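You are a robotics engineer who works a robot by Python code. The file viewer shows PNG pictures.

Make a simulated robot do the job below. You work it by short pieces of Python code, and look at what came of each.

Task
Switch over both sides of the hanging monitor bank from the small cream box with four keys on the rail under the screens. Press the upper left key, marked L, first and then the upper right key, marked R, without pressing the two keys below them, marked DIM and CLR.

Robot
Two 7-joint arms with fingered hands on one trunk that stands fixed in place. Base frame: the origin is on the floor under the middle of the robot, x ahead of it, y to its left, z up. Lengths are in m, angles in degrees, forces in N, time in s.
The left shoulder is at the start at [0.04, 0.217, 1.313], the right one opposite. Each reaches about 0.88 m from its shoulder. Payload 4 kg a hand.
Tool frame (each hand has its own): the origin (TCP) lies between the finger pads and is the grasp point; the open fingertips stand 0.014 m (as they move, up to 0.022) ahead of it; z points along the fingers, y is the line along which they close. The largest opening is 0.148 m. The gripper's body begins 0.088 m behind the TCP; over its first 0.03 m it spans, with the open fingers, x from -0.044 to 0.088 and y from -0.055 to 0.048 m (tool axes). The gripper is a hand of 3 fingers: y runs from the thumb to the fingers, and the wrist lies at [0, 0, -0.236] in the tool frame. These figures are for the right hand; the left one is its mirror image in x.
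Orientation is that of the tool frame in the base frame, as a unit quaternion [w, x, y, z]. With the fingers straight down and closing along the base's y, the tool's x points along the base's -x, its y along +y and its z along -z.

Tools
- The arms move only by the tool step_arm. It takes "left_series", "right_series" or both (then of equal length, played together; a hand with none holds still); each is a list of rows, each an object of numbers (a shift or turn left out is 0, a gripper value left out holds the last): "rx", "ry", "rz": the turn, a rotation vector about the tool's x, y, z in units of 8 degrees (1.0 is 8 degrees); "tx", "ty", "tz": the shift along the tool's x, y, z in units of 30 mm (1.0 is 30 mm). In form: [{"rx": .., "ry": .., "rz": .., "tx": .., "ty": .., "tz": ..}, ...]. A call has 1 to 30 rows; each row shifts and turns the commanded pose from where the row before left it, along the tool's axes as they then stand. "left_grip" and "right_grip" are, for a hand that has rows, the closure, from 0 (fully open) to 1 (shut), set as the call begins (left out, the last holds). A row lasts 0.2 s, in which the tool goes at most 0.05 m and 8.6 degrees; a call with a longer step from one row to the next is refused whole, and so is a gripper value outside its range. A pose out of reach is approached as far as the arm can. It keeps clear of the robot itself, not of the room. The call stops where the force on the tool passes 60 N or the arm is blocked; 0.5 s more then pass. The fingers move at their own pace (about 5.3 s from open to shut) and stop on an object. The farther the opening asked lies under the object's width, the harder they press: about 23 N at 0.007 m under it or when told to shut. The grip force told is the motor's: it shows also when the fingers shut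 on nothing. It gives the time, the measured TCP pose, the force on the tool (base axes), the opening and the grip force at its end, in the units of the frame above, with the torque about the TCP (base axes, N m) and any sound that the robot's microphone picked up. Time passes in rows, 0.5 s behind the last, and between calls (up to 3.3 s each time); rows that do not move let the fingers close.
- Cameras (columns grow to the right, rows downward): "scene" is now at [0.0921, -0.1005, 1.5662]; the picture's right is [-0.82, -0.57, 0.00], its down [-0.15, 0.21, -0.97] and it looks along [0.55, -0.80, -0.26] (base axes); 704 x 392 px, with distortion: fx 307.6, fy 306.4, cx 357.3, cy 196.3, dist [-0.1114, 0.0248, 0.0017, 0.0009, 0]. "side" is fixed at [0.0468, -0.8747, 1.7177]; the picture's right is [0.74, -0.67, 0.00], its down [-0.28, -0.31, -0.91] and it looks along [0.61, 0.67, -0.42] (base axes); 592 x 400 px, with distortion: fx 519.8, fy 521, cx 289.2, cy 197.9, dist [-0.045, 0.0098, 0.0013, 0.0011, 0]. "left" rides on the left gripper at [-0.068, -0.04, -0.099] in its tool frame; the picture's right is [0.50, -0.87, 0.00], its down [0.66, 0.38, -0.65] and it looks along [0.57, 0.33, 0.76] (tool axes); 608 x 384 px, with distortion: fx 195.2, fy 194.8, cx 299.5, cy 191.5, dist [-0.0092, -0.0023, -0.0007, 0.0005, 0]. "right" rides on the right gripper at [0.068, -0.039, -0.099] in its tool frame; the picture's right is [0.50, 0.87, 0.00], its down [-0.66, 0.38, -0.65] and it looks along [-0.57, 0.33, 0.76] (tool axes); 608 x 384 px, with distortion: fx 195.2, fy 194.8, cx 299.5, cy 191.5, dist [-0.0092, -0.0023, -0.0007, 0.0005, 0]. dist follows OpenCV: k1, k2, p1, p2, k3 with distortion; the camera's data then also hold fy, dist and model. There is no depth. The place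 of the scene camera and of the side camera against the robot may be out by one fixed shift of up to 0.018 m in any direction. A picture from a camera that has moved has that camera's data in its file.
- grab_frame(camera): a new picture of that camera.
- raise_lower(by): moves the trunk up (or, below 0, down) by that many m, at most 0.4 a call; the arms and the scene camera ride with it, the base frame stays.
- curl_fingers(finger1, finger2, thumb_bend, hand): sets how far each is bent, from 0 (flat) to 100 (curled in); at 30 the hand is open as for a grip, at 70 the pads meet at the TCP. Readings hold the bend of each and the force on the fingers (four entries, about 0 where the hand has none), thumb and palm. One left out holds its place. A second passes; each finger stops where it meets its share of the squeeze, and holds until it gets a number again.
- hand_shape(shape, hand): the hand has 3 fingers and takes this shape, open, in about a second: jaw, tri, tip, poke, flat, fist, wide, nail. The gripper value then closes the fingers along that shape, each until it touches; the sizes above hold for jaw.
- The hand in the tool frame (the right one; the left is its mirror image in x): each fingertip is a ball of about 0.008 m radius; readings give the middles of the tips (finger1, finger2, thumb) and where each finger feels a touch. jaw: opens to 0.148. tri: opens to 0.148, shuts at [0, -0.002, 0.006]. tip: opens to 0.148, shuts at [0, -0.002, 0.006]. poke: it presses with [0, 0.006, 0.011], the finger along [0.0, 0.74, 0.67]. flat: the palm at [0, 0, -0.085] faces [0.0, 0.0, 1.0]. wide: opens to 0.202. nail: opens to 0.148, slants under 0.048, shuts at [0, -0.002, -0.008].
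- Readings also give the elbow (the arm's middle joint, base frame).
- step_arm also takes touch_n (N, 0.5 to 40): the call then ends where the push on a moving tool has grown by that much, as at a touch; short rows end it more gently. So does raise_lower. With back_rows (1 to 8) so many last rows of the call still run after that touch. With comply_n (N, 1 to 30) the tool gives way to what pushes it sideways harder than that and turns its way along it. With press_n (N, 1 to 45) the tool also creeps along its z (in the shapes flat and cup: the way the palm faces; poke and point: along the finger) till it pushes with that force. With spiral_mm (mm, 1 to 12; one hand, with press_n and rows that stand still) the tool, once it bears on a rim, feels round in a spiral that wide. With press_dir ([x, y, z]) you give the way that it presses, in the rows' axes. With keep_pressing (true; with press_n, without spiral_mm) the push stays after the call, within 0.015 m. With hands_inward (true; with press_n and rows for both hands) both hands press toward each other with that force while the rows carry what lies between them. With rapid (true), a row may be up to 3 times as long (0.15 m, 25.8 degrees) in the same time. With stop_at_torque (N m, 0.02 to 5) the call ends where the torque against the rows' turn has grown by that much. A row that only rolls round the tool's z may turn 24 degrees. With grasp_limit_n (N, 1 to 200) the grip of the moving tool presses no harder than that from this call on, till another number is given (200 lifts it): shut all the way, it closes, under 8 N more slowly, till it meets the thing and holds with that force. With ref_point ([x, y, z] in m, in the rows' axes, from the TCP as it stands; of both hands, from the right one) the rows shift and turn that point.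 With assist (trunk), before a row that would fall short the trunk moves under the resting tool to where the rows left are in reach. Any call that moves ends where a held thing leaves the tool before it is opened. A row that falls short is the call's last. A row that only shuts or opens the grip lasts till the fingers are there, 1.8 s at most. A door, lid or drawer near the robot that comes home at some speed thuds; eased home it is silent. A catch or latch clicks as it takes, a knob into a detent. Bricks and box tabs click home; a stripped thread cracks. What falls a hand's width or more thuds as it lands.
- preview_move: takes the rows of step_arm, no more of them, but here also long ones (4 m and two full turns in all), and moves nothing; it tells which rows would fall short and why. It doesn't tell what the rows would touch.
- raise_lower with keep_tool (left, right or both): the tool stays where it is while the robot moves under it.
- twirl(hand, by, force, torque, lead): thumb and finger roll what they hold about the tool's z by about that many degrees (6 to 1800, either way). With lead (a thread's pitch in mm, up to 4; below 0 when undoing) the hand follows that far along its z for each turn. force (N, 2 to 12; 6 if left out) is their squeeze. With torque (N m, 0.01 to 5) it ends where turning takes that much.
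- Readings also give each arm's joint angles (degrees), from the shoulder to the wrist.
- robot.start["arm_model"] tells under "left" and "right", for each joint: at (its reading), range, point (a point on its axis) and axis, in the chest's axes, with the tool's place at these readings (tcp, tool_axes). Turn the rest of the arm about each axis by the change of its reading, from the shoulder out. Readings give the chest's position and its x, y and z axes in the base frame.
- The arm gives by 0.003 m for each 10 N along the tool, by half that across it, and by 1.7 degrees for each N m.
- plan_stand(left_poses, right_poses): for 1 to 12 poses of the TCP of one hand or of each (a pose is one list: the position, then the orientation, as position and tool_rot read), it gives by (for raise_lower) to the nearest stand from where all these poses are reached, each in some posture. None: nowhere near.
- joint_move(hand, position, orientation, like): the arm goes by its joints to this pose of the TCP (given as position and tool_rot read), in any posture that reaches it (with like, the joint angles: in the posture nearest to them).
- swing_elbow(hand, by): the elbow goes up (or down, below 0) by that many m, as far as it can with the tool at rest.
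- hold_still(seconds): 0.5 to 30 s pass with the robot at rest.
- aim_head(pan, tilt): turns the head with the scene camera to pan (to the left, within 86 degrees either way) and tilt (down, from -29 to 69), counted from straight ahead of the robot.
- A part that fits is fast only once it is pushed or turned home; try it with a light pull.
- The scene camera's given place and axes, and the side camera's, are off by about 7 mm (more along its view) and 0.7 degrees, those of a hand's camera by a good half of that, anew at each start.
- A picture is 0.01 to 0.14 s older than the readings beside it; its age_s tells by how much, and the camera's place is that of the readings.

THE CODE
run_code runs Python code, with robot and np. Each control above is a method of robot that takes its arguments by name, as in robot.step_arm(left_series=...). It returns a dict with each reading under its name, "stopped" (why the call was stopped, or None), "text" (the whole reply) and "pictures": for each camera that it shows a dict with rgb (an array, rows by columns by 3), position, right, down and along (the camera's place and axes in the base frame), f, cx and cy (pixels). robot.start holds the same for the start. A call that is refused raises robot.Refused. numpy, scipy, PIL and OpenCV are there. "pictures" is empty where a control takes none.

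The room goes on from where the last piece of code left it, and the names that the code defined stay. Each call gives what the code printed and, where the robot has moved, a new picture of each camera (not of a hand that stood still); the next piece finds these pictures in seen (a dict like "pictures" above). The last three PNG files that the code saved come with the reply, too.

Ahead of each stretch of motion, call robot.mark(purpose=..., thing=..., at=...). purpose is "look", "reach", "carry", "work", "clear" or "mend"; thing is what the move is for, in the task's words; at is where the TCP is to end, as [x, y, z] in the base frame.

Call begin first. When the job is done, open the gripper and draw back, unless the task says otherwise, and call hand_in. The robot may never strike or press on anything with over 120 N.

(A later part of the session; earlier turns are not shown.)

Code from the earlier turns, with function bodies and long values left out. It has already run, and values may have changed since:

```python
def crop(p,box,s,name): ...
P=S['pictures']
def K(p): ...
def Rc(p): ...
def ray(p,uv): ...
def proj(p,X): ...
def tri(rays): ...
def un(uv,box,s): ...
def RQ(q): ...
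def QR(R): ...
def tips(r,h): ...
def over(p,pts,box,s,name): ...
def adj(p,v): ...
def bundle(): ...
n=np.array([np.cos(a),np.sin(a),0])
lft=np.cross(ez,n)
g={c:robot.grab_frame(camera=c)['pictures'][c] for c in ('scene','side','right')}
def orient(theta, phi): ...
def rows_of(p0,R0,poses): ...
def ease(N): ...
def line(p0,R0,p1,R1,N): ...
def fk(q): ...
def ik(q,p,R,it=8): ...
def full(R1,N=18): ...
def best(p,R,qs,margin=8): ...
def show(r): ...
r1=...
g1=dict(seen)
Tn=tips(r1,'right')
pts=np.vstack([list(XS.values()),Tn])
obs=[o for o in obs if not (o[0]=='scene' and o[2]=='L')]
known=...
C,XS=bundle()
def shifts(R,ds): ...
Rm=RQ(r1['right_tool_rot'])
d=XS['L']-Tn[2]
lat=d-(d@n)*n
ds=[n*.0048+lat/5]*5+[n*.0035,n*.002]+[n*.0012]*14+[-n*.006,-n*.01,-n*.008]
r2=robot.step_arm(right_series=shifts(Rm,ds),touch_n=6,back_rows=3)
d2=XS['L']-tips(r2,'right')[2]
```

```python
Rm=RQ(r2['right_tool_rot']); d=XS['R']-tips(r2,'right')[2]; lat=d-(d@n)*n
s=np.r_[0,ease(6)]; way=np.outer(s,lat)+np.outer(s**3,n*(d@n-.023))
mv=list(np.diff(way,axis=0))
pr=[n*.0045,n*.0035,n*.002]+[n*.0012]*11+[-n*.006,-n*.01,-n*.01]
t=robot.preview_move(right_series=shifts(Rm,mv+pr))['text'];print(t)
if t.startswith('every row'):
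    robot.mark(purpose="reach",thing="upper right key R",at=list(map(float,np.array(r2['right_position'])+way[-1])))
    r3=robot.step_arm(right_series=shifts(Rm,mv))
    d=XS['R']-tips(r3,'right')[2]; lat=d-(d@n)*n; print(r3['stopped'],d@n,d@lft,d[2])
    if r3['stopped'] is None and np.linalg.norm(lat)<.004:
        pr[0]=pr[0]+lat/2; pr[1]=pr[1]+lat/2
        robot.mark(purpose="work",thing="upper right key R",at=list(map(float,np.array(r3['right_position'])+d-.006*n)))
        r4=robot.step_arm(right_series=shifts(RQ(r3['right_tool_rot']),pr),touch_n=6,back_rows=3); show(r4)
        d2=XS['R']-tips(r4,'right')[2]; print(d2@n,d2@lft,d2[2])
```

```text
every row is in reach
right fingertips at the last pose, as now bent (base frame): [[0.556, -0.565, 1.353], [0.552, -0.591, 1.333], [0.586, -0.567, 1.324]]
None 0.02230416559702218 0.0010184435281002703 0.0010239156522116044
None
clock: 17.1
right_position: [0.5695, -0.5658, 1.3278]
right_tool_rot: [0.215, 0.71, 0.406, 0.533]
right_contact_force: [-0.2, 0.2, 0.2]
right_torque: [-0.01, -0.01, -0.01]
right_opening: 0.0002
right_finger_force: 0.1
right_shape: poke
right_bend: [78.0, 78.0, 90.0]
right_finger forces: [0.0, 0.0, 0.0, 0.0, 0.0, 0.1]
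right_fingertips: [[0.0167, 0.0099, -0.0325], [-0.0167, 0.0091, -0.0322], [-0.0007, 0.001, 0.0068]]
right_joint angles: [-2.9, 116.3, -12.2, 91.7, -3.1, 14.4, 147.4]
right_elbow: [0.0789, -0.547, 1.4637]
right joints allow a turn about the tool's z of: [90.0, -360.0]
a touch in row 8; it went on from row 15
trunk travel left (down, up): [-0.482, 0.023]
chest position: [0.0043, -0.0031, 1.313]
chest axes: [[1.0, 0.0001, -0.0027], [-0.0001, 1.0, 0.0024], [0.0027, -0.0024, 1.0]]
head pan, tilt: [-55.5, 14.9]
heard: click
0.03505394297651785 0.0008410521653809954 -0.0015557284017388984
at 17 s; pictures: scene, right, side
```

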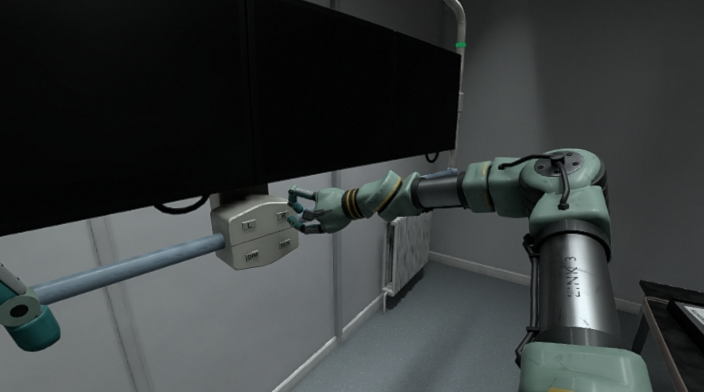

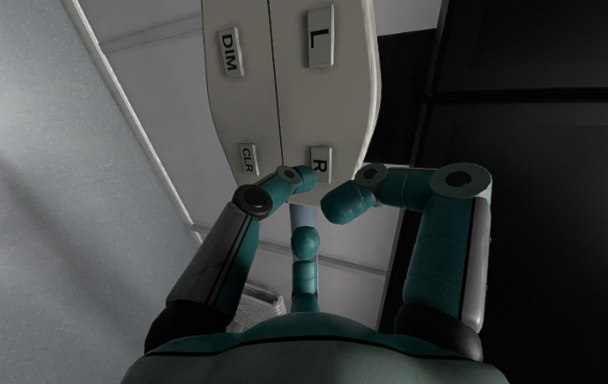

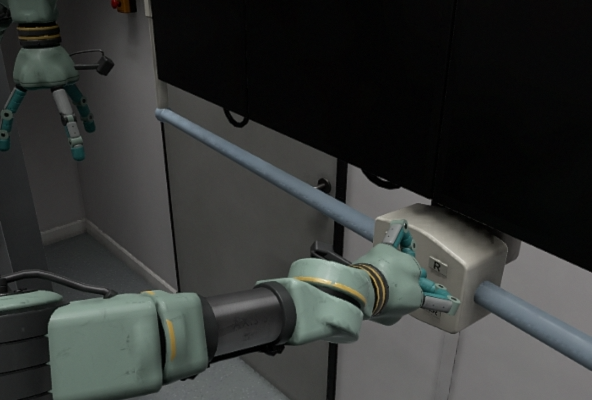

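```python
Rm=RQ(r4['right_tool_rot']); back=-.12*n
rows=shifts(Rm,list(np.diff(np.outer(np.r_[0,ease(6)],back),axis=0)))
t=robot.preview_move(right_series=rows)['text'];print(t)
if t.startswith('every row'):
    robot.mark(purpose="clear",thing="cream box with four keys",at=list(map(float,np.array(r4['right_position'])+back)))
    r5=robot.step_arm(right_series=rows); print(r5['stopped'])
    r6=robot.hand_shape(shape='jaw',hand='right'); show(r6)
```

```text
every row is in reach
right fingertips at the last pose, as now bent (base frame): [[0.427, -0.548, 1.355], [0.423, -0.574, 1.335], [0.457, -0.551, 1.326]]
None
None
clock: 19.7
right_position: [0.4504, -0.5499, 1.3281]
right_tool_rot: [0.213, 0.71, 0.407, 0.533]
right_contact_force: [-0.4, 0.3, 0.5]
right_torque: [0.02, -0.01, 0.02]
right_opening: 0.1453
right_finger_force: 0.0
right_shape: jaw
right_bend: [32.0, 32.0, 31.0]
right_finger forces: [0.0, 0.0, 0.0, 0.1, 0.0, 0.0]
right_fingertips: [[0.0685, 0.0394, 0.0067], [-0.068, 0.039, 0.0073], [-0.0005, -0.0782, 0.0084]]
right_joint angles: [32.8, 123.0, -45.2, 111.2, -0.8, 13.1, 142.5]
right_elbow: [-0.0404, -0.5355, 1.4766]
trunk travel left (down, up): [-0.482, 0.023]
chest position: [0.0041, -0.003, 1.313]
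chest axes: [[1.0, 0.0, -0.0026], [0.0, 1.0, 0.0024], [0.0026, -0.0024, 1.0]]
head pan, tilt: [-55.5, 14.9]
at 20 s; pictures: scene, right, side
```

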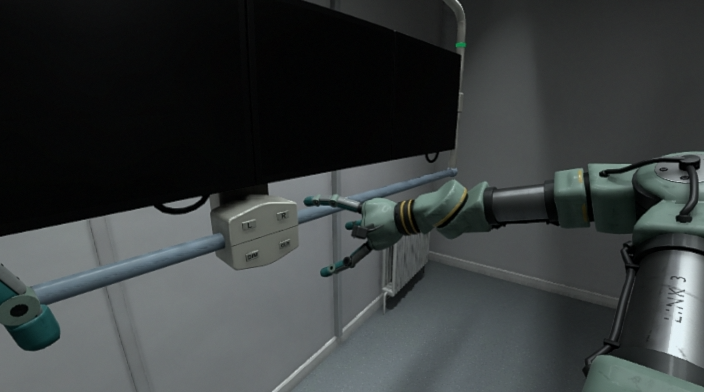

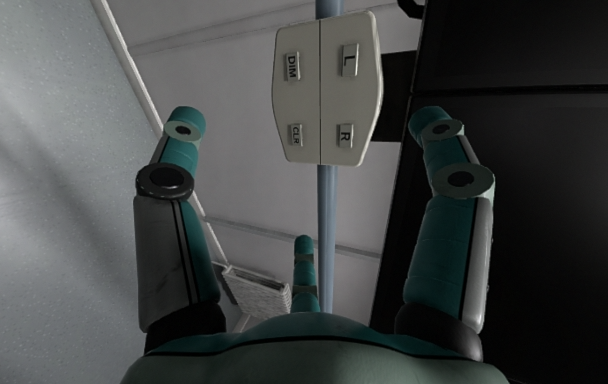

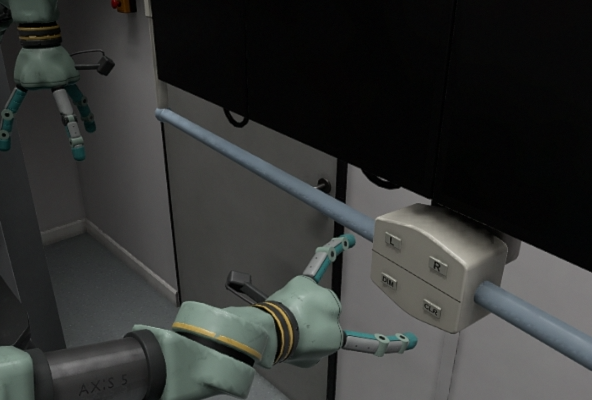

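Request:
hand_in()

```text
Handed in.
```

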